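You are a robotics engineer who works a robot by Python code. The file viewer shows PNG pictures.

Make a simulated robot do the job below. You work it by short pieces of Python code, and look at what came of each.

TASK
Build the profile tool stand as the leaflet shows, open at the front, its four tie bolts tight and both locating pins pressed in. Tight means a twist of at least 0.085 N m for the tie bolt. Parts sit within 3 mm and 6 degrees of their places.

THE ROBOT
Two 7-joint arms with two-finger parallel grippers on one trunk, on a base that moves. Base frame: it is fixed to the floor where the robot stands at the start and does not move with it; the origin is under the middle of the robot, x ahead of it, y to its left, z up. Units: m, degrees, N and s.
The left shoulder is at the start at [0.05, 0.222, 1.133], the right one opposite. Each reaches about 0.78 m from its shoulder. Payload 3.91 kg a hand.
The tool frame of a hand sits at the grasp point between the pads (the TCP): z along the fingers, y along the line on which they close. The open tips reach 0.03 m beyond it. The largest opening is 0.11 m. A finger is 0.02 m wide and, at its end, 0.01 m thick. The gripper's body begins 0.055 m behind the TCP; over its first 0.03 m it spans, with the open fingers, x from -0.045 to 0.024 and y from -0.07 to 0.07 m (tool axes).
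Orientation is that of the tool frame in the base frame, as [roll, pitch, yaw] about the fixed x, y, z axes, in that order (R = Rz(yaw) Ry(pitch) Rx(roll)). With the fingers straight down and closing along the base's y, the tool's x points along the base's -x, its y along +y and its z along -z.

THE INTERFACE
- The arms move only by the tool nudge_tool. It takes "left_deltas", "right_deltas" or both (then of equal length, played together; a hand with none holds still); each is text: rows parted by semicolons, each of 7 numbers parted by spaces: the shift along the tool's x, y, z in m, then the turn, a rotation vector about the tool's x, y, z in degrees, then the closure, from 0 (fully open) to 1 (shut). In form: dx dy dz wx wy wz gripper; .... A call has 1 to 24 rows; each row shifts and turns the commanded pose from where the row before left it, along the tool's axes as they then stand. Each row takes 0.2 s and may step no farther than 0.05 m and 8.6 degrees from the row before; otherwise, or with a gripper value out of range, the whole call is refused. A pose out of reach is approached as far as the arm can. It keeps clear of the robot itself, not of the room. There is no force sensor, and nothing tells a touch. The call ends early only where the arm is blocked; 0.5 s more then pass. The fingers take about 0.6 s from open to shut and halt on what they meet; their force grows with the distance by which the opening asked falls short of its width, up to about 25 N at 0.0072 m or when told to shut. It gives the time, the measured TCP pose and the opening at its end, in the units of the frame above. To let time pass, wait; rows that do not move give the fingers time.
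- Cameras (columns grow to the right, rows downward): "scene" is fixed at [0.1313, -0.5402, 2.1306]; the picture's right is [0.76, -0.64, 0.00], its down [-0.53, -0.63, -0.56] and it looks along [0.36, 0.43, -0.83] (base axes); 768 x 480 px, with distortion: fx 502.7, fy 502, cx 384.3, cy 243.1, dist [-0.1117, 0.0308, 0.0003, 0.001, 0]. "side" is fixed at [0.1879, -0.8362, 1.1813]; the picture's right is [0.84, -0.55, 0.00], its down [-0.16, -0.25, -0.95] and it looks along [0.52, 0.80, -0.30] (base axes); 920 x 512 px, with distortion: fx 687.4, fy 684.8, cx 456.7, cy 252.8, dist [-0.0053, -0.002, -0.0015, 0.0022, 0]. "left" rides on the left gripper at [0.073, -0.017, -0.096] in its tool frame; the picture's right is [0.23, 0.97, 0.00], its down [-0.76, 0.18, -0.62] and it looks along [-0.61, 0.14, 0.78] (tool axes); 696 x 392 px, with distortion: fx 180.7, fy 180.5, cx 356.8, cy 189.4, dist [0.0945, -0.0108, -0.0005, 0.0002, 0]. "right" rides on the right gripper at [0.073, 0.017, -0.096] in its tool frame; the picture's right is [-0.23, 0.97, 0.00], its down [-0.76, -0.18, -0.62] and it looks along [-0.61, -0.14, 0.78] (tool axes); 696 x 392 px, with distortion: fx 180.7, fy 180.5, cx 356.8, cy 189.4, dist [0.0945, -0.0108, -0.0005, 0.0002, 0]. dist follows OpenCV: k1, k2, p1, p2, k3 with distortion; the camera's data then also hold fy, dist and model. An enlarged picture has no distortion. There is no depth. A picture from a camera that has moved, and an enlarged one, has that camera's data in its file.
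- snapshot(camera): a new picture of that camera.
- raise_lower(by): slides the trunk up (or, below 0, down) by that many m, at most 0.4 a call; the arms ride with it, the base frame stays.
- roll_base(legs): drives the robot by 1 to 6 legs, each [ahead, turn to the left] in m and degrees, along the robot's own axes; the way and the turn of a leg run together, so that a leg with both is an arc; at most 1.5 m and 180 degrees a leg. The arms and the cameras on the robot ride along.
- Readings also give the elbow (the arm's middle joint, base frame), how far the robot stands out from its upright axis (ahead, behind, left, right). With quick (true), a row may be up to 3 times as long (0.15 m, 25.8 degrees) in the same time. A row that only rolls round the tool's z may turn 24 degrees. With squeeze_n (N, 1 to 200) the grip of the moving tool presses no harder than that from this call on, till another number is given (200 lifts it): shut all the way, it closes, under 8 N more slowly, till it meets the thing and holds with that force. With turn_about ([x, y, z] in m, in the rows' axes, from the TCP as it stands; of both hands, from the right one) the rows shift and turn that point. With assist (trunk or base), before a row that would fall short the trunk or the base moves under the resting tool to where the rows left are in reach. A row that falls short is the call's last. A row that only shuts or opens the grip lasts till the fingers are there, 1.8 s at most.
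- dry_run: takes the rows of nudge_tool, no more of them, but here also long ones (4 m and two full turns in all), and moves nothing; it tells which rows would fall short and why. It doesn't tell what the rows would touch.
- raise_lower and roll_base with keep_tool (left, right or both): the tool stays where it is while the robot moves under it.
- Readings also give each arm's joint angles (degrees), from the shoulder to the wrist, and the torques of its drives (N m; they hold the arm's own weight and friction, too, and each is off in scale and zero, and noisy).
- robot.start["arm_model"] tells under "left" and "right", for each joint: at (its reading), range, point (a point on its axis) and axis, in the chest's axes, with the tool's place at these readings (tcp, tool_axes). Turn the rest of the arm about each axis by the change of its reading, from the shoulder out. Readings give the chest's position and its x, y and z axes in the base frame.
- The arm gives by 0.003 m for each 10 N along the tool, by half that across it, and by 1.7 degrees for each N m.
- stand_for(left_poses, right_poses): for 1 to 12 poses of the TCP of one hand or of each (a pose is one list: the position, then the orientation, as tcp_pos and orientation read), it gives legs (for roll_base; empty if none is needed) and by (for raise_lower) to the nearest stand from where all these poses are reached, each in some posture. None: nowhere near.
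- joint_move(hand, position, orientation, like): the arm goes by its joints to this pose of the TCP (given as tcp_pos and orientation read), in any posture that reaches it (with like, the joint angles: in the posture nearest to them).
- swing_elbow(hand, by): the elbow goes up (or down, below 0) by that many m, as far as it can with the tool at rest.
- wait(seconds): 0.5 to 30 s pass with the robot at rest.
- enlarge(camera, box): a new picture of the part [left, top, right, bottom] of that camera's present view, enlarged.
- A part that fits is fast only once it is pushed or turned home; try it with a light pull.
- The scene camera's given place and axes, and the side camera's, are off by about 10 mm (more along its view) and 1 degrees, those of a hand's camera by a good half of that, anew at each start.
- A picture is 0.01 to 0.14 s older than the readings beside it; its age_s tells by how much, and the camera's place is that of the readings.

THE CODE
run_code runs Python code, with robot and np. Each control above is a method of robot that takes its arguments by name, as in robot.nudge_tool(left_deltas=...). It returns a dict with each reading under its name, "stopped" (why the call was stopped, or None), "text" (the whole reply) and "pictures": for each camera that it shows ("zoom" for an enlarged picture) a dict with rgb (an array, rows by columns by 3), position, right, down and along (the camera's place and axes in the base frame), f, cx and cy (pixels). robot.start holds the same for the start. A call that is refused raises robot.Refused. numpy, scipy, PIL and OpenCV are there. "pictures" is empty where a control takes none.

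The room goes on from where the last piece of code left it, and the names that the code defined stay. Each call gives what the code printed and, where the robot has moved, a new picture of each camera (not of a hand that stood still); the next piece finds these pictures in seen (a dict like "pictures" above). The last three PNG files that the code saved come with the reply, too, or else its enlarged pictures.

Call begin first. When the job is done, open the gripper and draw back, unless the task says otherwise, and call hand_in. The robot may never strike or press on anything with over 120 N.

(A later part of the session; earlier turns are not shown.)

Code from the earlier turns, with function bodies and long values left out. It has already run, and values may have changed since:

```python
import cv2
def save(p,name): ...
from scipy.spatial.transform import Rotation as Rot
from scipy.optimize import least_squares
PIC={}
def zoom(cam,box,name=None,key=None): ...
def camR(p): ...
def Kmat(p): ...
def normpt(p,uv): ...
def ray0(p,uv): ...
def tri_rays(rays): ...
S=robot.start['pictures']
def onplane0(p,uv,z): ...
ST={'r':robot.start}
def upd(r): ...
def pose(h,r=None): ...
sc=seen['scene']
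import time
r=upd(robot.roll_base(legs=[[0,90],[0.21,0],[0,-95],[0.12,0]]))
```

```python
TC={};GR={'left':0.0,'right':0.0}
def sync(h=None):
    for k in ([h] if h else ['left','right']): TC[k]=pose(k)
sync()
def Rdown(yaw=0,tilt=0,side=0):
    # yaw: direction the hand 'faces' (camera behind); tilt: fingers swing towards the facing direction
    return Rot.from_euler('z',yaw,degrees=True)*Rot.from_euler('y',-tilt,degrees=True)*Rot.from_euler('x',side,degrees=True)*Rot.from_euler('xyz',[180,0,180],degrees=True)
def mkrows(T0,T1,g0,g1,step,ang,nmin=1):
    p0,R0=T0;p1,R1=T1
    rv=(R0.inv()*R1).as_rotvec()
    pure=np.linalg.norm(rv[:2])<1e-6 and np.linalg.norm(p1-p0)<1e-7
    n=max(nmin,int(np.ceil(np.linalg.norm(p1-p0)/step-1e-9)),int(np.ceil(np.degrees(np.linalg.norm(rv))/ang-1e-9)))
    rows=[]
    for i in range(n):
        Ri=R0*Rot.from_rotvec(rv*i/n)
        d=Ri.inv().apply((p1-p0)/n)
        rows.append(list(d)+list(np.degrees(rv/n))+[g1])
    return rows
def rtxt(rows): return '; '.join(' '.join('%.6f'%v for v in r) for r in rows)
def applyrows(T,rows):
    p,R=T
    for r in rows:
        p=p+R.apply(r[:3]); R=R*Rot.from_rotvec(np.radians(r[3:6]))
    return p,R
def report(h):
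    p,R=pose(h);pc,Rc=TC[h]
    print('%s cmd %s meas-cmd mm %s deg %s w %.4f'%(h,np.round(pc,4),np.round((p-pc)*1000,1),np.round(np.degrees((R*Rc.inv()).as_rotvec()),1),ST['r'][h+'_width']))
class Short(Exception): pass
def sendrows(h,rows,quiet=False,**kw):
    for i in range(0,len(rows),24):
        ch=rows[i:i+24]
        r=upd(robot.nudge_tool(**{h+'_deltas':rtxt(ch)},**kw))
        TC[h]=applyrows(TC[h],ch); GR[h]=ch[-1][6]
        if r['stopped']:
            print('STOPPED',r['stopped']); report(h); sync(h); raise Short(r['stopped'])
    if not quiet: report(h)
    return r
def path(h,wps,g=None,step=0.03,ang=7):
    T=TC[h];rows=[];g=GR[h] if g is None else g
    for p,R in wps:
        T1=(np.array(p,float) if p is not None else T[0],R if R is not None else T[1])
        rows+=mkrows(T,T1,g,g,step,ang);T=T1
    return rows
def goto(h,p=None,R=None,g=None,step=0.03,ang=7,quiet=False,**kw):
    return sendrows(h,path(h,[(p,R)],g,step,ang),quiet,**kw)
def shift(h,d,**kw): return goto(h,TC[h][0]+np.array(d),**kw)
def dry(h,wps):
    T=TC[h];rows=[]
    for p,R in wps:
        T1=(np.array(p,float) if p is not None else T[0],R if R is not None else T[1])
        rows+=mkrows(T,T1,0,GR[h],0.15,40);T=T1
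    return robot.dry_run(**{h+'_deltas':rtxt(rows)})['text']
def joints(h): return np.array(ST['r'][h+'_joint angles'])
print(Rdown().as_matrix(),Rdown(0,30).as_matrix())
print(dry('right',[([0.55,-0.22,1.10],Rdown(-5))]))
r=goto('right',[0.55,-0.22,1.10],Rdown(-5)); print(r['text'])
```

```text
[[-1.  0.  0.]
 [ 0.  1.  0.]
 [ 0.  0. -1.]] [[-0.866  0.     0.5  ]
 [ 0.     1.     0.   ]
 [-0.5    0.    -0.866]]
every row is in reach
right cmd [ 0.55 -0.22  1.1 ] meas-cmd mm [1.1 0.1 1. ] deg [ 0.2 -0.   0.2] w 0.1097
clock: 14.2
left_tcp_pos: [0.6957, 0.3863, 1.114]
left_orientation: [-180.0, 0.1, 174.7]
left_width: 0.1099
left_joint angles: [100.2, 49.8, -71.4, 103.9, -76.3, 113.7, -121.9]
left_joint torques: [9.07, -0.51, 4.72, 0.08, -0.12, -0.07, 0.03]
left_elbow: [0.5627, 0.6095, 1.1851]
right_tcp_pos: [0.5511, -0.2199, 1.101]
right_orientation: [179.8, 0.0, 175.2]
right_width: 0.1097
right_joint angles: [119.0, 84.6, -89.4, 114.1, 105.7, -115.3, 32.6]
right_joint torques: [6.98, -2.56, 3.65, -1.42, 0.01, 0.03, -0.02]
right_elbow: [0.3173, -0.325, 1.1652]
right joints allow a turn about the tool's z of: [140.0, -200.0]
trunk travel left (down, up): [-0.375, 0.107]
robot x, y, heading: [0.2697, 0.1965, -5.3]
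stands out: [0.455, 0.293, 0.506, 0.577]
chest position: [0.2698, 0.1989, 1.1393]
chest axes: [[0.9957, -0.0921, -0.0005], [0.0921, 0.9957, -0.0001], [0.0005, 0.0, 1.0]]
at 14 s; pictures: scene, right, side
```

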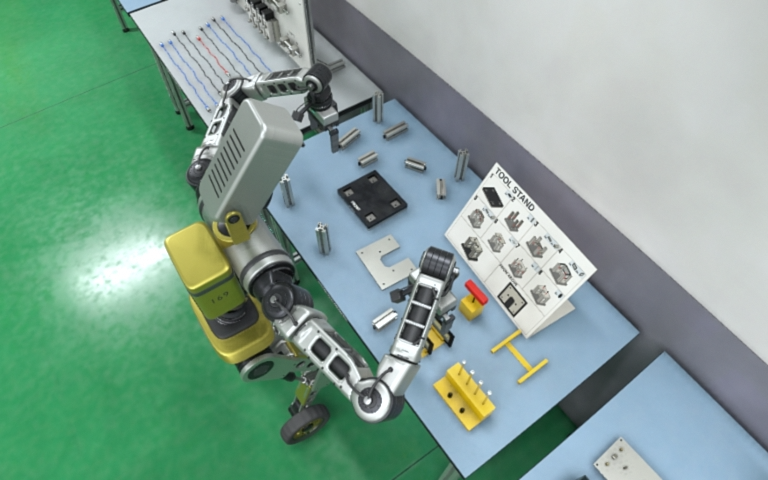

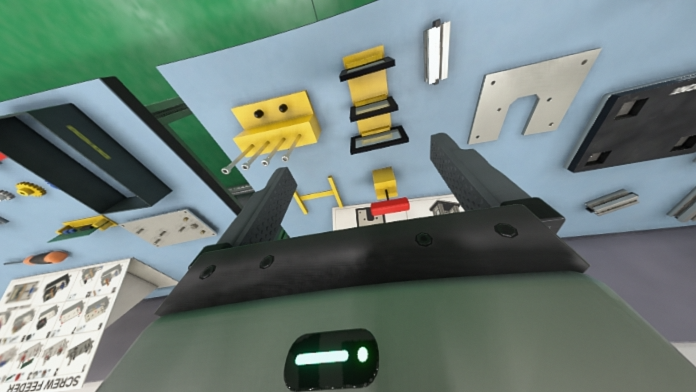

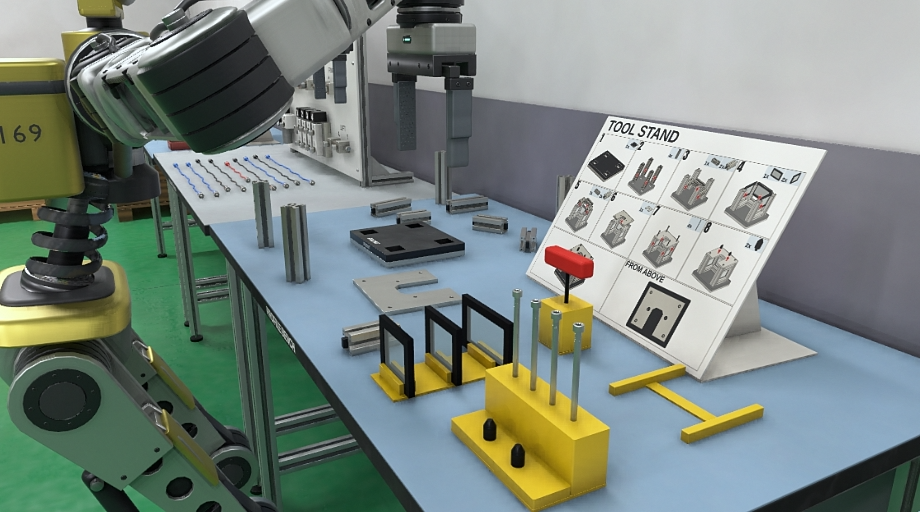

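```python
zoom('scene',[335,228,445,298],'a.png','sc_plate')
zoom('side',[335,250,488,335],'b.png','si_plate')
zoom('right',[455,30,696,180],'c.png','r0')
```

```text
at 14 s; pictures: a.png, b.png, c.png
```

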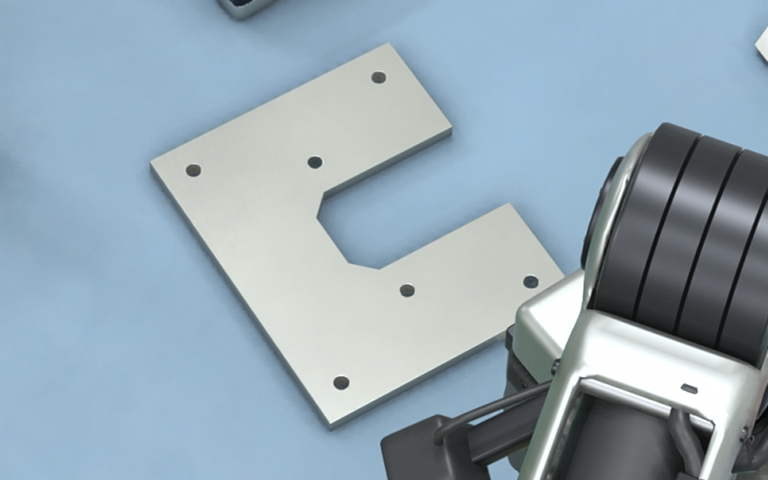

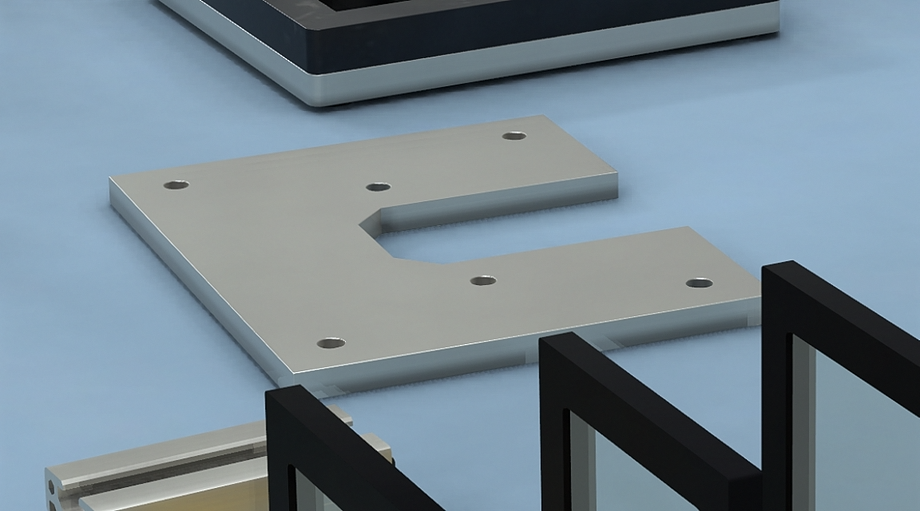

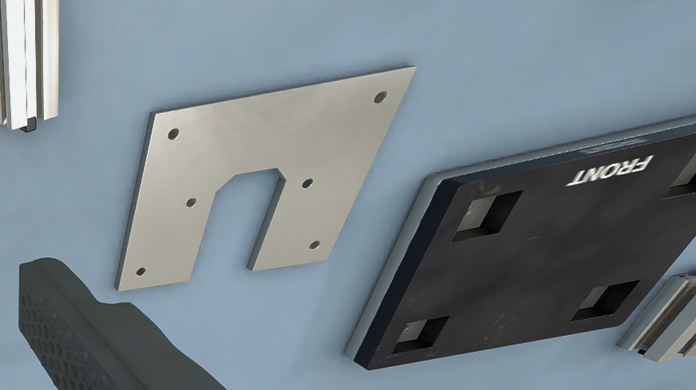

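```python
from scipy import ndimage as ndi
from PIL import ImageDraw
CAL={k:np.zeros(6) for k in ['scene','side','left','right']}
def campose(p,cal=None,dT=None):
    if 'fix' in p and cal is None: return p['fix']
    c=CAL[p['cam']] if cal is None else cal
    R0=Rot.from_matrix(camR(p)); o=np.array(p['position'])+R0.apply(c[3:]); R=R0*Rot.from_rotvec(c[:3])
    if dT is None: dT=p.get('dT')
    if dT is not None:
        t=p['tcp'][0]; Q=Rot.from_rotvec(dT[:3]); o=t+Q.apply(o-t)+dT[3:]; R=Q*R
    return o,R.as_matrix()
def projN(oR,X):
    Xc=(np.atleast_2d(X)-oR[0])@oR[1]; return Xc[:,:2]/Xc[:,2:3],Xc[:,2]
def proj(p,X,oR=None):
    n,z=projN(oR or campose(p),X)
    if 'dist' in p:
        k1,k2,p1,p2,k3=p['dist'];x,y=n[:,0],n[:,1];r2=x*x+y*y;s=1+k1*r2+k2*r2*r2
        n=np.c_[x*s+2*p1*x*y+p2*(r2+2*x*x),y*s+p1*(r2+2*y*y)+2*p2*x*y]
    return np.c_[n[:,0]*p['f']+p['cx'],n[:,1]*p.get('fy',p['f'])+p['cy']]
def ray(p,uv):
    o,R=campose(p); n=normpt(p,uv)[0]; d=R@np.array([n[0],n[1],1]); return o,d/np.linalg.norm(d)
def onplane(p,uv,z):
    o,d=ray(p,uv); return o+d*(z-o[2])/d[2]
def tri(*obs):
    X,e=tri_rays([ray(PIC[p] if isinstance(p,str) else p,uv) for p,uv in obs]); return X,np.round(np.array(e)*1000,2)
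for k in S: S[k]['cam']=k
MOUNT={}
for h in ['left','right']:
    p,R=pose(h,robot.start); MOUNT[h]=(R.inv().apply(S[h]['position']-p),R.inv()*Rot.from_matrix(camR(S[h])))
    print(h,MOUNT[h][0],MOUNT[h][1].as_matrix().T)
def zoom(cam,box,name=None,key=None):
    r=robot.enlarge(camera=cam,box=[int(round(b)) for b in box]); p=r['pictures']['zoom']; p['cam']=cam
    if cam in MOUNT: p['tcp']=pose(cam); p['cmd']=TC[cam]
    if name: save(p,name)
    if key: PIC[key]=p
    return p
def native(cam):
    p={k:v for k,v in S[cam].items()}
    if cam in MOUNT:
        t,R=pose(cam); M=(R*MOUNT[cam][1]).as_matrix()
        p.update(position=t+R.apply(MOUNT[cam][0]),right=M[:,0],down=M[:,1],along=M[:,2])
    return p
def look(cam,X,z=6,name=None,key=None):
    p=native(cam);H,W=p['rgb'].shape[:2]
    if projN(campose(p),X)[1][0]<0.01: return None
    u,v=proj(p,X)[0]
    if not(0<u<W and 0<v<H): return None
    w,hh=W/z/2,H/z/2
    u=np.clip(u,w,W-w);v=np.clip(v,hh,H-hh)
    return zoom(cam,[u-w,v-hh,u+w,v+hh],name,key)
F={}
picks={'P1':((193,170),(176,185),(380,97)),'P2':((379,77),(514,135),(315,245)),'P3':((315,162),(378,186),(308,184)),'P4':((407,290),(483,280),(191,202)),'P5':((341,382),(331,343),(173,134)),'P6':((531,281),(699,283),(141,271))}
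for k,v in picks.items():
    print(k,tri(('sc_plate',v[0]),('si_plate',v[1]),('r0',v[2])))
    F[k]=tri(('sc_plate',v[0]),('si_plate',v[1]),('r0',v[2]))[0]
look('scene',[0.8,0.32,0.8],6,'a.png','sc_base')
look('side',[0.58,0.38,0.9],6,'b.png','si_posts')
look('scene',[0.58,0.38,0.9],5,'c.png','sc_posts')
```

```text
left [ 0.0746 -0.0182 -0.0957] [[ 0.2267  0.974   0.0004]
 [-0.7622  0.1777 -0.6225]
 [-0.6064  0.1408  0.7826]]
right [ 0.073   0.0173 -0.0947] [[-0.2264  0.974   0.0013]
 [-0.7618 -0.1763 -0.6234]
 [-0.607  -0.1421  0.7819]]
P1 (array([0.6476, 0.1666, 0.789 ]), array([9.71, 9.15, 3.8 ]))
P2 (array([0.749 , 0.1499, 0.7905]), array([11.06,  8.19,  3.56]))
P3 (array([0.6945, 0.1326, 0.7902]), array([10.67,  8.38,  3.7 ]))
P4 (array([0.6807, 0.0495, 0.7917]), array([11.5 ,  8.27,  5.15]))
P5 (array([0.6261, 0.0317, 0.7918]), array([11.27,  8.38,  5.77]))
P6 (array([0.7269, 0.0157, 0.7929]), array([12.23,  7.71,  5.47]))
at 14 s; pictures: a.png, b.png, c.png
```

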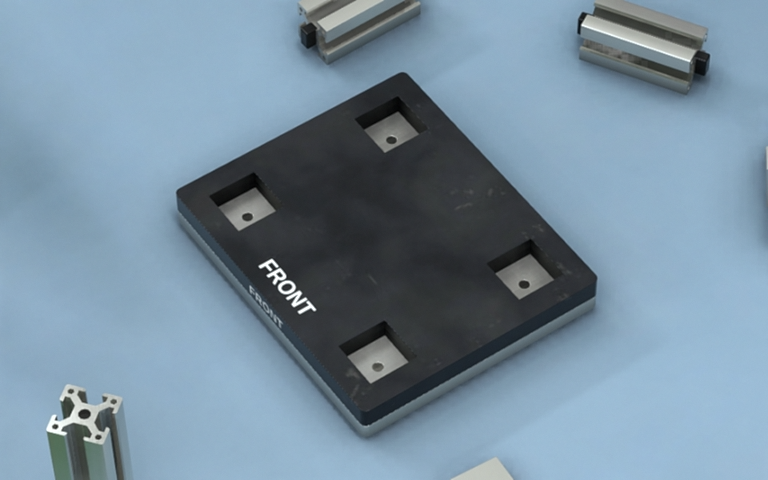

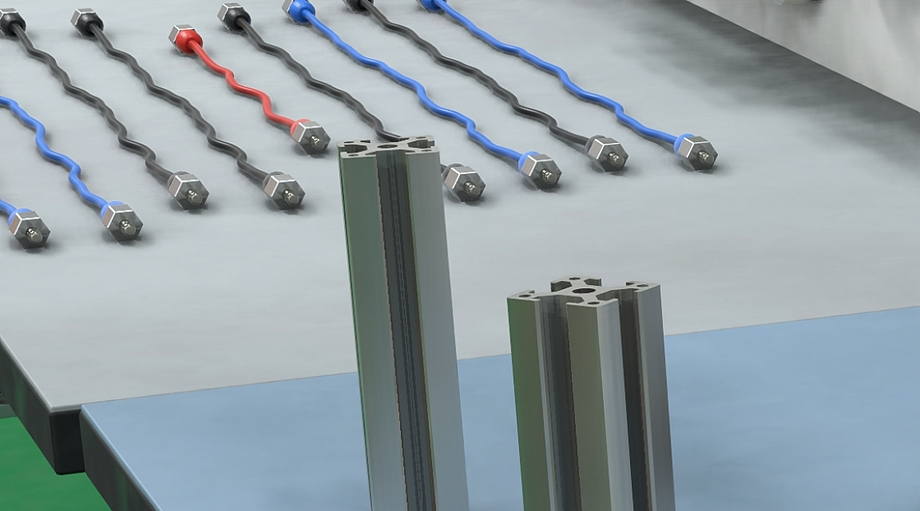

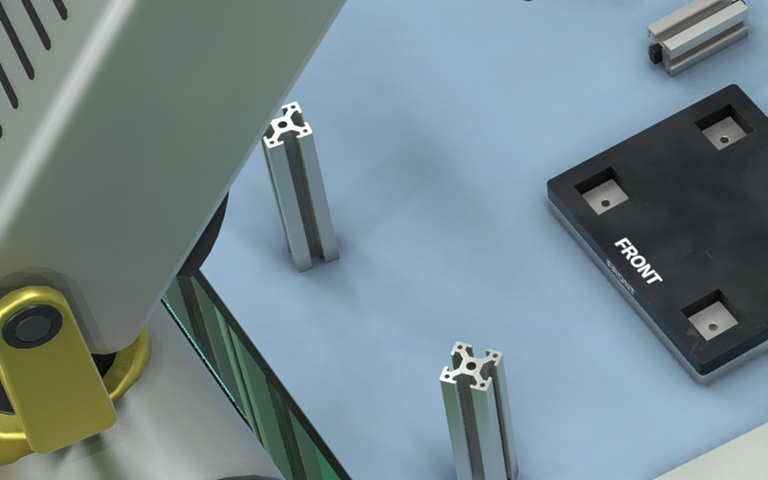

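```python
for h,s in [('left',-1),('right',1)]: MOUNT[h]=(np.array([0.073,s*0.017,-0.096]),MOUNT[h][1])
def gray(p): return cv2.cvtColor(p['rgb'],cv2.COLOR_RGB2GRAY).astype(np.float32)
def grads(p,s=1.2):
    g=gray(p); return ndi.gaussian_filter(g,s,order=(0,1)),ndi.gaussian_filter(g,s,order=(1,0))
def circ(X,r,n=48,R=None):
    a=np.linspace(0,2*np.pi,n,endpoint=False);c=np.c_[np.cos(a),np.sin(a),0*a]*r
    return np.array(X)+(c if R is None else R.apply(c))
def findcircle(p,X,r,win=0.012,sign=1,scales=(0.9,1.0,1.1),uv0=None):
    gx,gy=grads(p);c=proj(p,X)[0];H,W=gx.shape
    ppm=p['f']/projN(campose(p),X)[1][0]; w=int(min(150,max(4,win*ppm)))
    best=None
    for s in scales:
        e=proj(p,circ(X,r*s))-c;t=np.roll(e,-1,0)-np.roll(e,1,0);n=np.c_[t[:,1],-t[:,0]];n/=np.linalg.norm(n,axis=1)[:,None]
        n*=np.sign((n*e).sum(1))[:,None]
        c0=c if uv0 is None else np.array(uv0,float)
        def score(U,V):
            sc=0
            for (ex,ey),(nx,ny) in zip(e,n):
                mu=(U+ex).astype(np.float32);mv=(V+ey).astype(np.float32)
                g=cv2.remap(gx,mu,mv,cv2.INTER_LINEAR)*nx+cv2.remap(gy,mu,mv,cv2.INTER_LINEAR)*ny
                g=g*sign if sign else abs(g)
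                sc=sc+np.sign(g)*np.sqrt(abs(g))
            return sc/len(e)
        U,V=np.meshgrid(c0[0]+np.arange(-w,w+1),c0[1]+np.arange(-w,w+1));sc=score(U,V)
        i=np.unravel_index(sc.argmax(),sc.shape)
        U,V=np.meshgrid(U[i]+np.arange(-1,1.01,0.1),V[i]+np.arange(-1,1.01,0.1));sc=score(U,V)
        i=np.unravel_index(sc.argmax(),sc.shape)
        if best is None or sc[i]>best[1]: best=(np.array([U[i],V[i]]),float(sc[i]),s,e)
    return best
def crop(p,uv,e=None,half=None,size=110,label=''):
    half=half or (max(14,1.8*abs(e).max()) if e is not None else 30)
    s=size/2/half;M=np.array([[s,0,size/2-s*uv[0]],[0,s,size/2-s*uv[1]]])
    im=cv2.warpAffine(p['rgb'],M,(size,size),flags=cv2.INTER_CUBIC)
    if e is not None:
        for q in e[::4]: cv2.circle(im,(int(size/2+q[0]*s),int(size/2+q[1]*s)),1,(255,0,0),-1)
    cv2.putText(im,label,(2,11),0,0.38,(255,255,0),1);return im
def sheet(ims,name,cols=9):
    h,w=ims[0].shape[:2];rows=(len(ims)+cols-1)//cols;o=np.zeros((rows*h,cols*w,3),np.uint8)
    for i,im in enumerate(ims): o[i//cols*h:(i//cols+1)*h,i%cols*w:(i%cols+1)*w]=im
    save(o,name)
F['TA']=tri(('sc_posts',(471,366)),('si_posts',(585,291)))[0]
F['TB']=tri(('sc_posts',(283,124)),('si_posts',(389,146)))[0]
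off=F['P2']-onplane(PIC['sc_plate'],(379,77),0.79)
for k,uv in {'B1':(247,216),'B2':(391,140),'B3':(524,284),'B4':(378,367)}.items(): F[k]=onplane(PIC['sc_base'],uv,0.79)+off
print(F)
RAD={k:{'P':0.0035,'T':0.0034,'B':0.003}[k[0]] for k in F}
VIEWS=[]
def collect(cam,keys=None):
    v={'cam':cam,'pics':{},'r':ST['r']}
    if cam in MOUNT: v['cmd']=TC[cam]; v['tcp']=pose(cam)
    for k in keys or F:
        p=look(cam,F[k])
        if p is not None: v['pics'][k]=p
    VIEWS.append(v);return v
collect('scene');collect('side',[k for k in F if k[0]!='B'])
for P,R in [([0.62,0.02,1.04],Rdown(20)),([0.68,0.08,1.0],Rdown(45,-15)),([0.66,-0.02,1.0],Rdown(60,10)),([0.72,0.1,0.98],Rdown(10,-25,15))]:
    print(dry('right',[(P,R)]))
```

```text
{'P1': array([0.6476, 0.1666, 0.789 ]), 'P2': array([0.749 , 0.1499, 0.7905]), 'P3': array([0.6945, 0.1326, 0.7902]), 'P4': array([0.6807, 0.0495, 0.7917]), 'P5': array([0.6261, 0.0317, 0.7918]), 'P6': array([0.7269, 0.0157, 0.7929]), 'TA': array([0.5653, 0.2539, 0.9146]), 'TB': array([0.5872, 0.4926, 0.9134]), 'B1': array([0.7663, 0.3856, 0.7905]), 'B2': array([0.8671, 0.3766, 0.7905]), 'B3': array([0.8563, 0.244 , 0.7905]), 'B4': array([0.7551, 0.2519, 0.7905])}
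every row is in reach
every row is in reach
every row is in reach
every row is in reach
at 14 s; pictures: scene, side, 057_zoom.png, 058_zoom.png, 059_zoom.png
```

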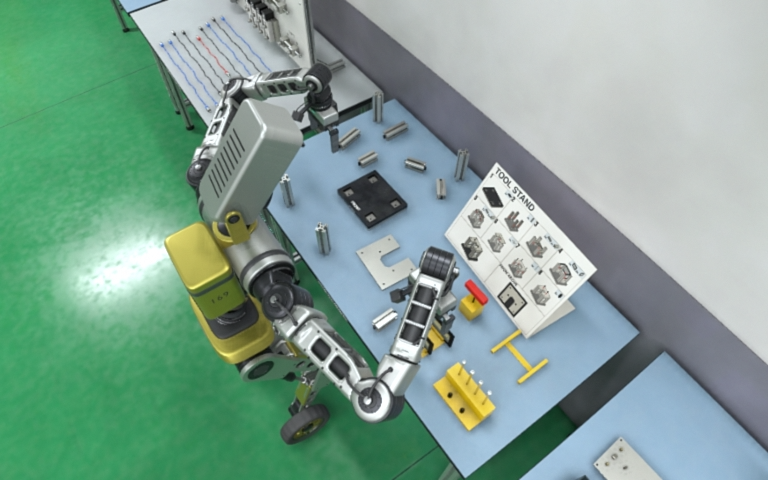

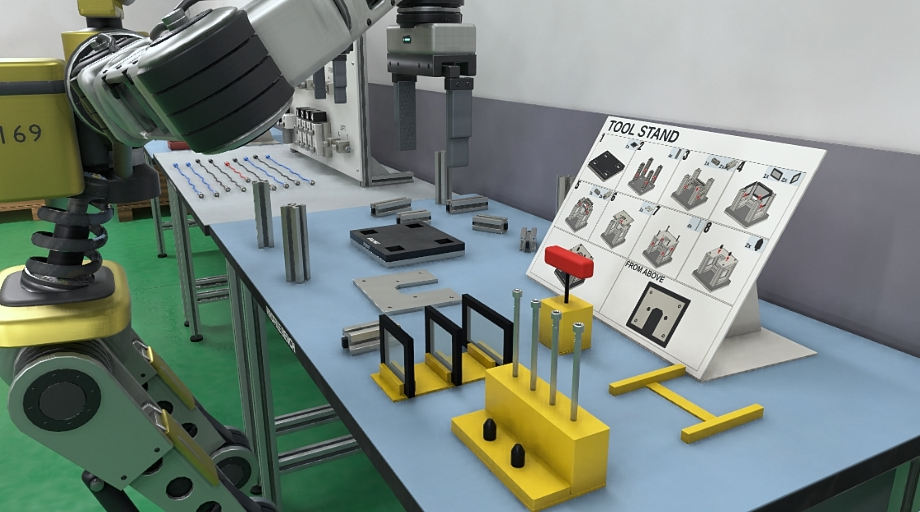

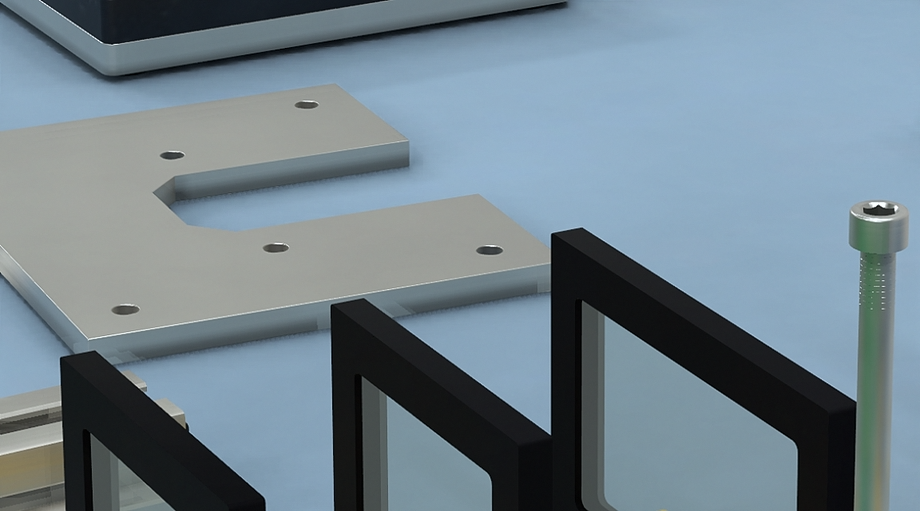

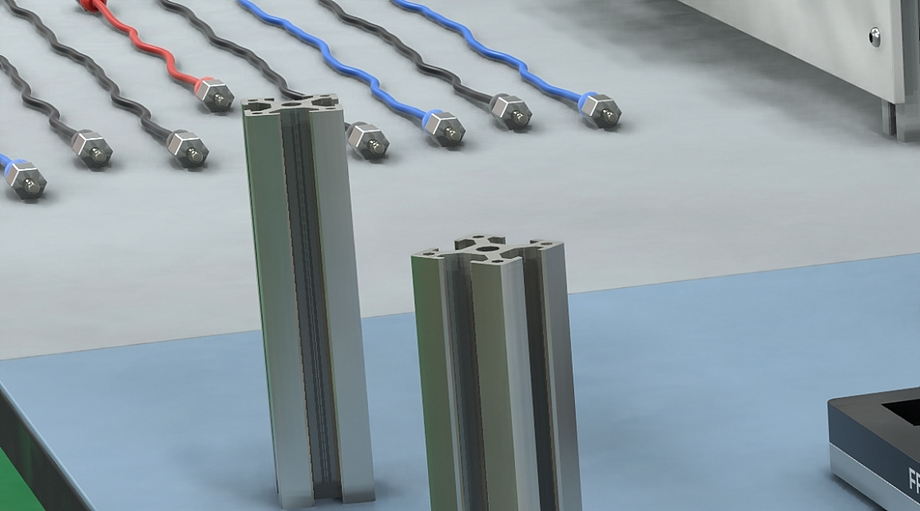

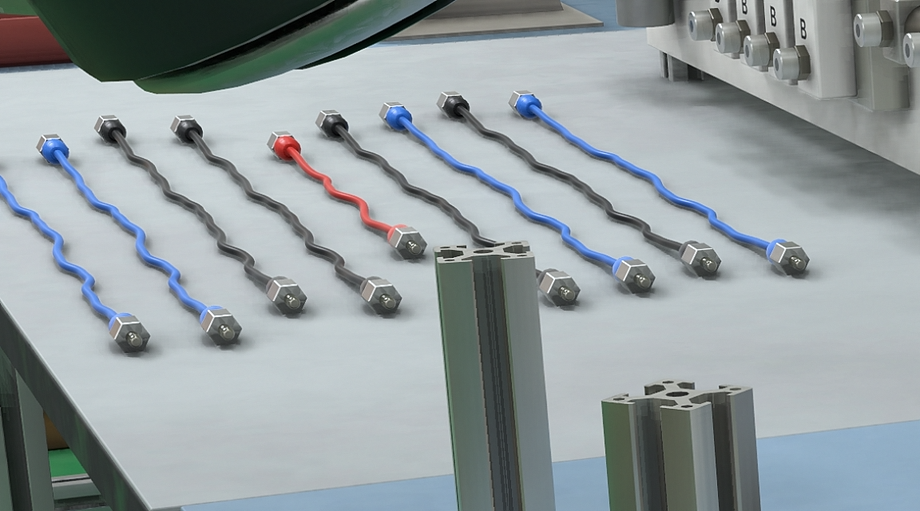

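```python
t0=time.time()
for P,R in [([0.60,0.0,1.05],Rdown(15)),([0.68,0.08,1.0],Rdown(45,-10)),([0.64,-0.04,1.0],Rdown(65,10)),([0.72,0.1,0.99],Rdown(10,-12,15)),([0.66,0.1,1.0],Rdown(-20,10,-10)),([0.62,0.0,1.0],Rdown(40,20))]:
    print(dry('right',[(P,R)]))
    r=goto('right',P,R); v=collect('right'); print(joints('right'),r['right_elbow'],len(v['pics']))
    p=list(v['pics'].values())[0]; print('  campos diff',(p['position']-native('right')['position'])*1000, (r['pictures']['right']['position']-p['position'])*1000)
print(time.time()-t0)
save(r['pictures']['right'],'a.png')
```

```text
every row is in reach
right cmd [0.6  0.   1.05] meas-cmd mm [ 0.8 -0.6  1.8] deg [-0.2  0.   0.2] w 0.1097
[111.1  49.4 -92.3 121.6 108.8 -94.7  52.1] [0.4735, -0.2545, 1.213] 11
Traceback (most recent call last):
  File "code17", line 6, in <module>
    p=list(v['pics'].values())[0]; print('  campos diff',(p['position']-native('right')['position'])*1000, (r['pictures']['right']['position']-p['position'])*1000)
                                                                                                            ~~~~~~~~~~~~~^^^^^^^^^
KeyError: 'right'
at 16 s; pictures: scene, right, side, 075_zoom.png, 076_zoom.png, 077_zoom.png
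```

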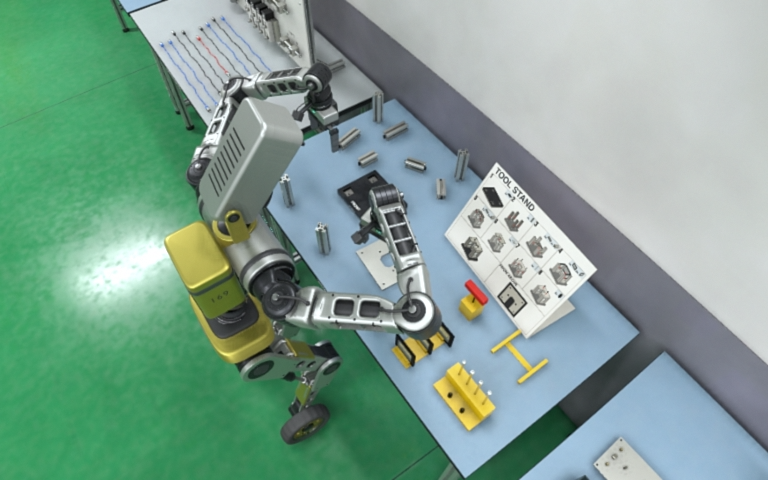

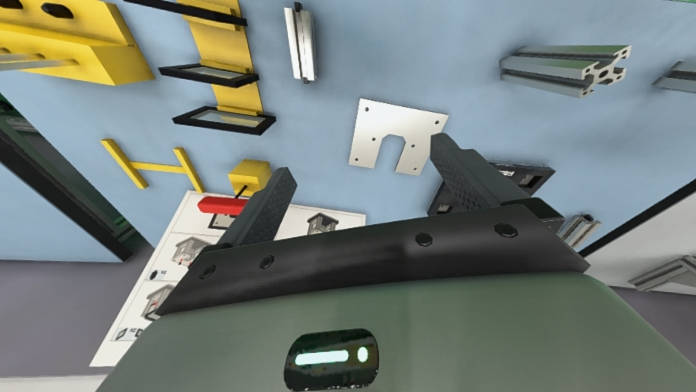

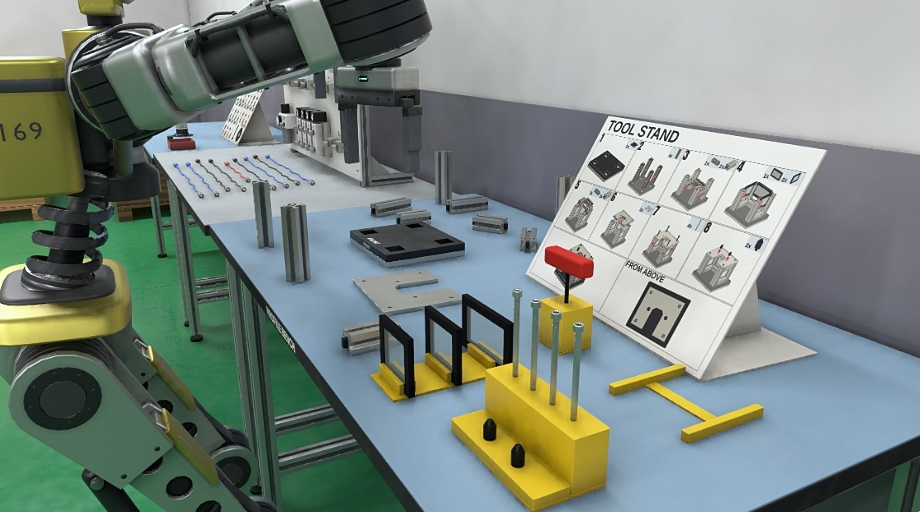

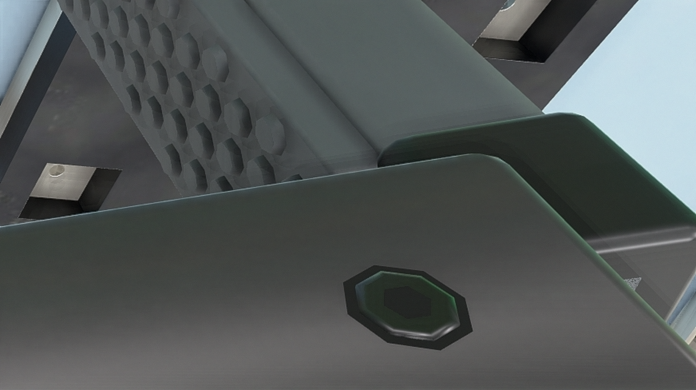

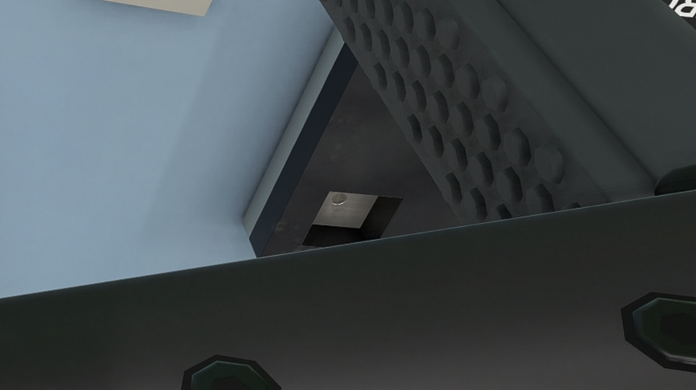

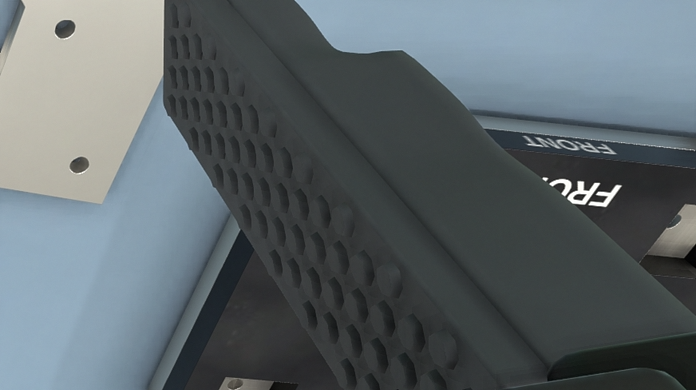

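```python
t0=time.time()
for P,R in [([0.68,0.08,1.0],Rdown(45,-10)),([0.64,-0.04,1.0],Rdown(65,10)),([0.72,0.1,0.99],Rdown(10,-12,15)),([0.66,0.1,1.0],Rdown(-20,10,-10)),([0.62,0.0,1.0],Rdown(40,20))]:
    d=dry('right',[(P,R)])
    if 'every' not in d: print(d); continue
    r=goto('right',P,R); v=collect('right'); print(joints('right'),r['right_elbow'],len(v['pics']))
    p=list(v['pics'].values())[0]; print('  campos diff',(p['position']-native('right')['position'])*1000)
print(time.time()-t0)
goto('right',[0.55,-0.2,1.10],Rdown(0))
save(np.zeros((8,8,3),np.uint8),'a.png')
```

```text
right cmd [0.68 0.08 1.  ] meas-cmd mm [ 0.9 -0.7 -0.7] deg [ 0.3  0.3 -0.1] w 0.1097
[102.2  23.  -96.5  93.9 104.7 -96.9  19.9] [0.5627, -0.1491, 1.1946] 12
  campos diff [-0.4207  0.8861 -1.4324]
right cmd [ 0.64 -0.04  1.  ] meas-cmd mm [0.6 1.1 1.6] deg [ 0.2 -0.3  0.3] w 0.1097
[ 97.4  60.2 -89.9 118.7  98.2 -83.9 -11.9] [0.436, -0.2876, 1.1693] 12
  campos diff [ 0.6299  0.1934 -1.8414]
right cmd [0.72 0.1  0.99] meas-cmd mm [ 1.2 -0.6  2. ] deg [ 0.2  0.  -0. ] w 0.1097
[ 95.9  23.5 -92.2  79.  114.5 -90.2  42. ] [0.5684, -0.1512, 1.1644] 10
  campos diff [-0.8833 -0.4746 -0.4545]
right cmd [0.66 0.1  1.  ] meas-cmd mm [ 1.1 -0.3  2.1] deg [ 0.2 -0.3  0.1] w 0.1097
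[ 110.5   19.5 -103.2  106.1   98.5  -90.4   99.2] [0.5595, -0.1315, 1.2366] 9
  campos diff [-0.5801 -0.5766 -1.7858]
right cmd [ 0.62 -0.    1.  ] meas-cmd mm [-0.2  0.   2.4] deg [-0.  -0.4 -0. ] w 0.1097
[ 108.6   61.9 -100.   132.    91.9  -70.6   25.6] [0.4276, -0.2948, 1.1837] 12
  campos diff [ 1.2971  0.8454 -0.2263]
43.22352170944214
right cmd [ 0.55 -0.2   1.1 ] meas-cmd mm [ 0.8 -3.5  1.7] deg [ 0.4 -0.  -0.3] w 0.1097
at 28 s; pictures: scene, right, side, a.png
```

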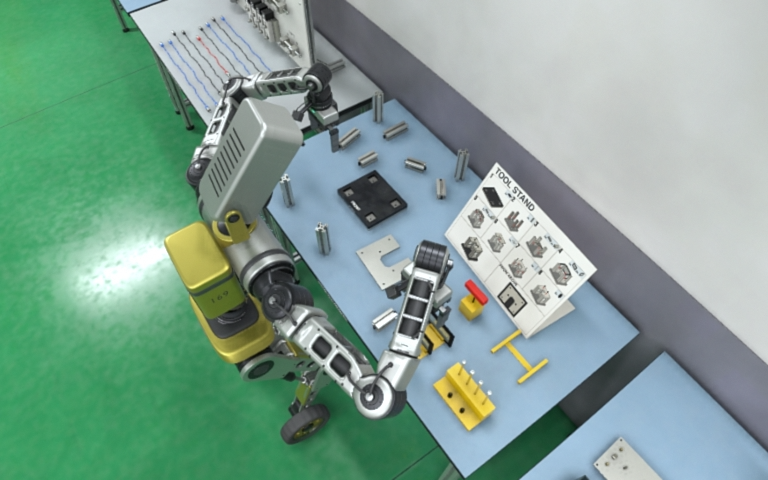

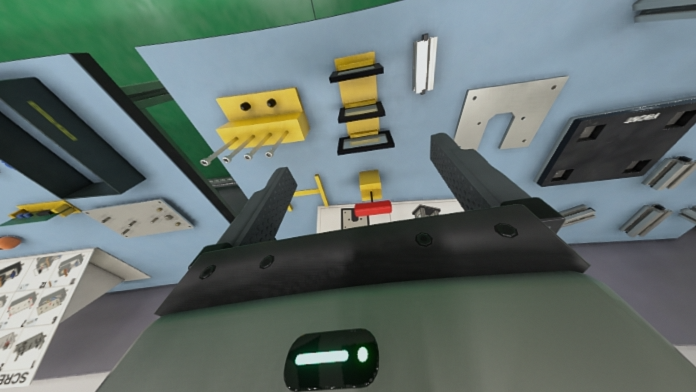

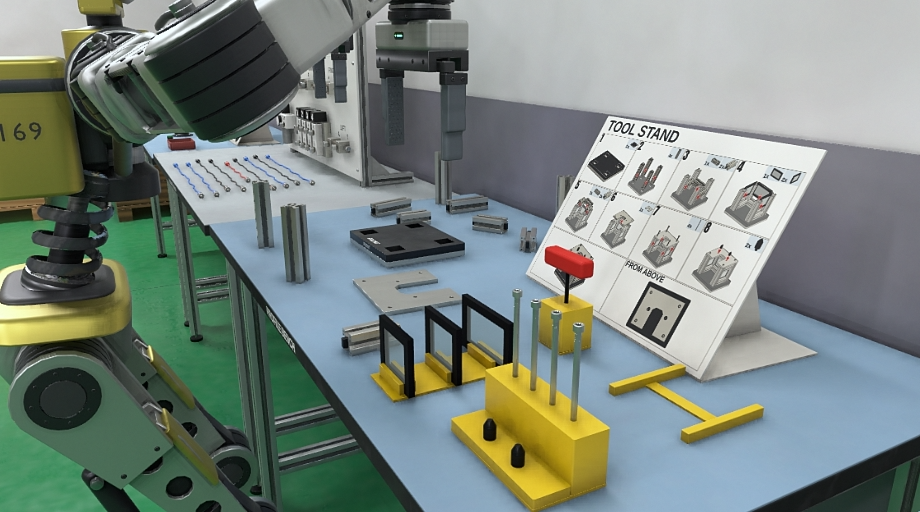

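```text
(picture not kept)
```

```python
def blank(): save(np.zeros((8,8,3),np.uint8),'a.png')
for P,R in [([0.72,0.34,1.04],Rdown(-10)),([0.74,0.30,1.0],Rdown(-45,-10)),([0.62,0.42,1.03],Rdown(-70,10)),([0.78,0.28,0.99],Rdown(-15,-10,-15)),([0.72,0.22,1.0],Rdown(15,10,10)),([0.74,0.38,1.0],Rdown(-40,20)),([0.62,0.30,1.04],Rdown(-10,-8))]:
    d=dry('left',[(P,R)])
    if 'every' not in d: print(d); continue
    r=goto('left',P,R); v=collect('left'); print(joints('left'),r['left_elbow'],len(v['pics']))
    p=list(v['pics'].values())[0]; print('  campos diff',(p['position']-native('left')['position'])*1000)
blank()
```

```text
left cmd [0.72 0.34 1.04] meas-cmd mm [-0.7 -0.4 -0.6] deg [0.2 0.3 0.4] w 0.1099
[  98.1   43.7  -83.2  102.1  -81.4  101.1 -124.9] [0.5835, 0.5849, 1.1717] 9
  campos diff [ 1.0724 -0.0979  0.079 ]
left cmd [0.74 0.3  1.  ] meas-cmd mm [-0.1 -0.7 -0.2] deg [ 0.   0.3 -0.2] w 0.1099
[  93.8   30.3  -86.2   88.   -83.6  105.3 -161.3] [0.6198, 0.5212, 1.1561] 10
  campos diff [-2.136  -0.1673 -0.1678]
left hand would fall short: row 2 (row 2: joint 7 at its end (1 is at the shoulder); short by 0.06 m and 11.0 degrees; another posture of the arm reaches the last pose; with assist the robot looks for a place from which the rows are in reach)
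left cmd [0.78 0.28 0.99] meas-cmd mm [-0.9  1.   1.3] deg [0.5 0.2 0.1] w 0.1099
[  90.9   29.4  -83.8   72.6  -73.3   96.3 -143.1] [0.6196, 0.5179, 1.1377] 11
  campos diff [-0.3388 -0.9987 -1.9717]
left cmd [0.72 0.22 1.  ] meas-cmd mm [-0.2 -0.4 -1.2] deg [ 0.  -0.4  0.3] w 0.1099
[101.   17.6 -94.1  93.5 -88.9  99.7 -83.9] [0.6269, 0.4599, 1.1882] 6
  campos diff [0.1394 0.6853 0.0358]
left cmd [0.74 0.38 1.  ] meas-cmd mm [-0.4 -0.5 -1.8] deg [-0.3  0.  -0.1] w 0.1099
[  95.4   61.9  -87.8  113.5  -90.6   75.9 -162.4] [0.5169, 0.6547, 1.1461] 10
  campos diff [ 0.1024 -0.9268  0.6291]
left cmd [0.62 0.3  1.04] meas-cmd mm [ 0.4  0.1 -0.1] deg [ 0.3 -0.1  0.3] w 0.1099
[ 106.1   41.1  -89.2  116.3  -66.4   97.5 -107.7] [0.5823, 0.5724, 1.1992] 12
  campos diff [-1.6522 -0.6788 -1.0359]
at 38 s; pictures: scene, left, side, a.png
```

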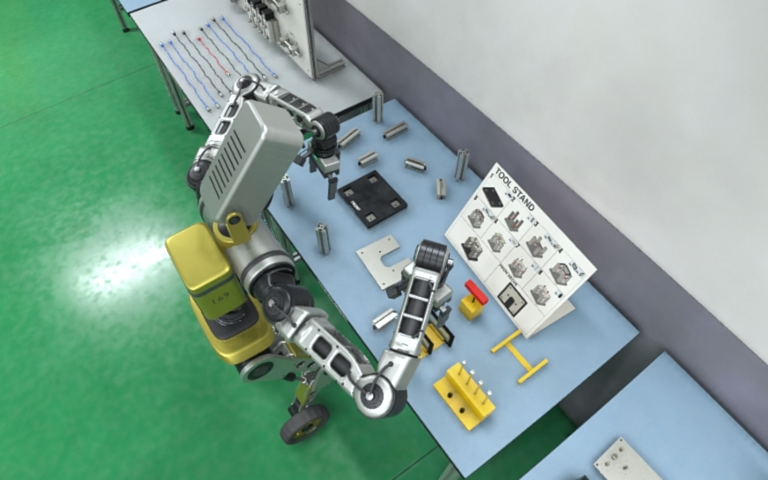

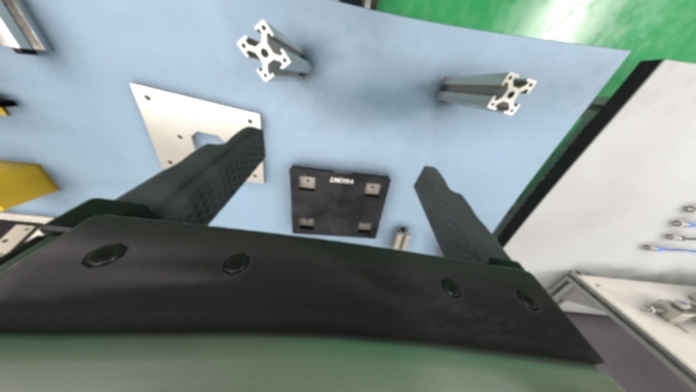

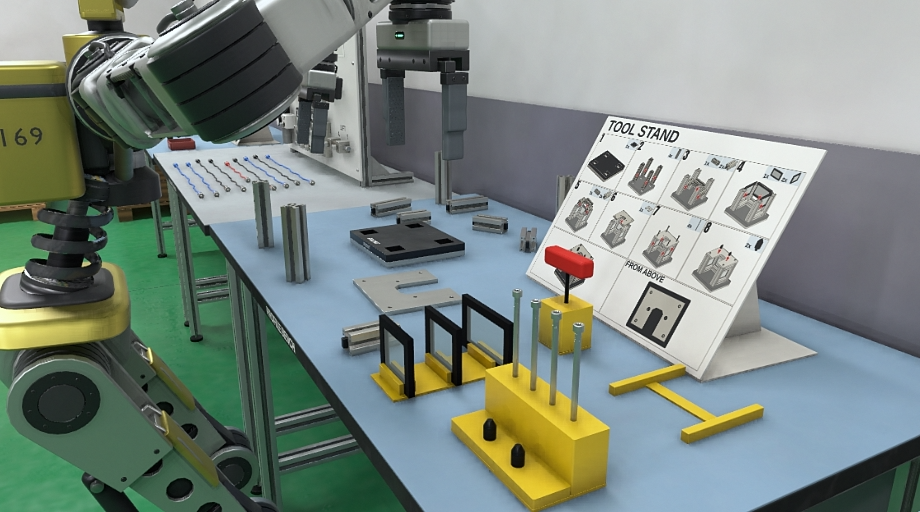

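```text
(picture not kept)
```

```python
OCC={'right':np.array([(0,392),(155,315),(200,250),(277,166),(297,180),(275,238),(465,210),(430,160),(430,132),(475,148),(560,215),(696,330),(696,392)],np.float32),
'left':np.array([(0,265),(45,225),(95,200),(200,145),(255,126),(266,160),(210,226),(442,256),(414,185),(427,165),(465,195),(530,270),(610,365),(696,392),(0,392)],np.float32)}
def natpx(p,X):
    q=dict(S[p['cam']]); return proj(q,X,campose(p))[0]
def detect(win):
    obs=[];ims=[]
    for i,v in enumerate(VIEWS):
        for k,p in v['pics'].items():
            if v['cam'] in OCC:
                if cv2.pointPolygonTest(OCC[v['cam']],tuple(map(float,natpx(p,F[k]))),True)>-3: continue
            o,_=campose(p);d=F[k]-o
            if k[0]=='B' and np.linalg.norm(d[:2])/abs(d[2])>0.85: continue
            uv,sc,s,e=findcircle(p,F[k],RAD[k],win)
            obs.append((i,k,uv,sc,s)); ims.append(crop(p,uv,e,size=84,label='%d%s %.1f'%(i,k,sc)))
    return obs,ims
t0=time.time();OBS,ims=detect(0.016);print(time.time()-t0,len(OBS));sheet(ims,'a.png',12)
```

```text
11.51232099533081 108
at 38 s; pictures: a.png
```

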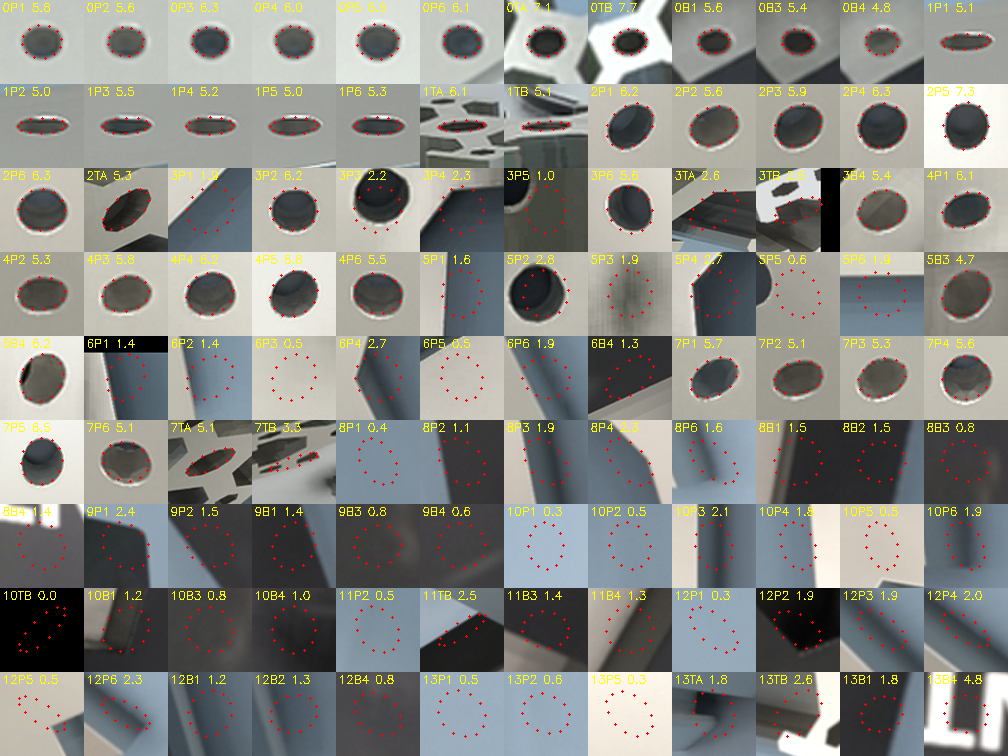

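```python
def BA(obs,verbose=True,sp=0.0008,sr=0.15):
    keys=list(F);hv=[i for i,v in enumerate(VIEWS) if v['cam'] in MOUNT];cams=list(CAL)
    x0=np.concatenate([CAL[c] for c in cams]+[F[k] for k in keys]+[VIEWS[i].get('dT',np.zeros(6)) for i in hv])
    nF=24+3*len(keys);F0=np.concatenate([F[k] for k in keys])
    def unpack(x): return {c:x[6*j:6*j+6] for j,c in enumerate(cams)},{k:x[24+3*j:27+3*j] for j,k in enumerate(keys)},{i:x[nF+6*j:nF+6*j+6] for j,i in enumerate(hv)}
    def res(x,raw=False):
        C,P,D=unpack(x);out=[];cp={}
        for i,k,uv,sc,s in obs:
            p=VIEWS[i]['pics'][k]
            if i not in cp: cp[i]=campose(p,C[p['cam']],D.get(i))
            out.append((proj(p,P[k],cp[i])[0]-uv)/(0.5 if p['cam'] not in MOUNT else 0.8))
        if raw: return np.array(out)
        for c in cams: out.append(C[c]/np.array([0.02]*3+[0.012]*3))
        for i in hv: out.append(D[i]/np.array([np.radians(sr)]*3+[sp]*3))
        out.append((x[24:nF]-F0)/0.05)
        for g in ['P','T','B']:
            z=np.array([P[k][2] for k in keys if k[0]==g]); out.append((z-z.mean())/0.0001)
        return np.concatenate(out)
    s=least_squares(res,x0,loss='soft_l1',f_scale=2,x_scale=0.001,max_nfev=60)
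    C,P,D=unpack(s.x);CAL.update(C);F.update(P)
    for i in hv:
        VIEWS[i]['dT']=D[i]
        for p in VIEWS[i]['pics'].values(): p['dT']=D[i]
    e=res(s.x,True)
    if verbose:
        print('rms',np.sqrt((e**2).mean()),[(o[0],o[1],np.round(q,1)) for o,q in zip(obs,e) if np.linalg.norm(q)>3])
        for c in cams: print(c,np.degrees(C[c][:3]),C[c][3:]*1000)
        for k in keys: print(k,P[k])
        try:
            sd=np.sqrt(np.diag(np.linalg.inv(s.jac.T@s.jac)));print('sd cal',sd[:24].reshape(4,6)*1000,'sd F',sd[24:27]*1000)
        except Exception as ex: print(ex)
    return s
s=BA([o for o in OBS if o[3]>4.6 and o[0]<8])
OBS,ims=detect(0.028);sheet(ims,'a.png',12)
```

```text
rms 0.17410790583440625 []
scene [-0.3148  0.6313 -0.4198] [ -5.2931  -0.4417 -10.537 ]
side [ 0.2013 -0.2015  0.0576] [-6.8949 -3.1102 -7.1047]
left [-0.  0. -0.] [-0. -0. -0.]
right [ 0.2631 -0.1785  0.1181] [ 1.586   2.7001 -3.3396]
P1 [0.6348 0.1461 0.8084]
P2 [0.7339 0.131  0.8084]
P3 [0.6806 0.1138 0.8084]
P4 [0.6686 0.0345 0.8084]
P5 [0.6152 0.0173 0.8084]
P6 [0.7144 0.0022 0.8084]
TA [0.5527 0.2304 0.9308]
TB [0.5724 0.4623 0.9308]
B1 [0.7479 0.3583 0.8126]
B2 [0.8671 0.3766 0.8126]
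B3 [0.8379 0.221  0.8126]
B4 [0.7377 0.2287 0.8126]
sd cal [[ 3.9318  3.7206  4.9729  5.681   6.3353  8.6842]
 [ 1.2794  5.1891  2.5206  5.7513  2.3292  6.233 ]
 [20.     20.     20.     12.     12.     12.    ]
 [ 3.1462  4.8208  4.5615  1.7746  1.7509  2.3139]] sd F [1.2608 1.5325 2.2077]
at 38 s; pictures: a.png
```

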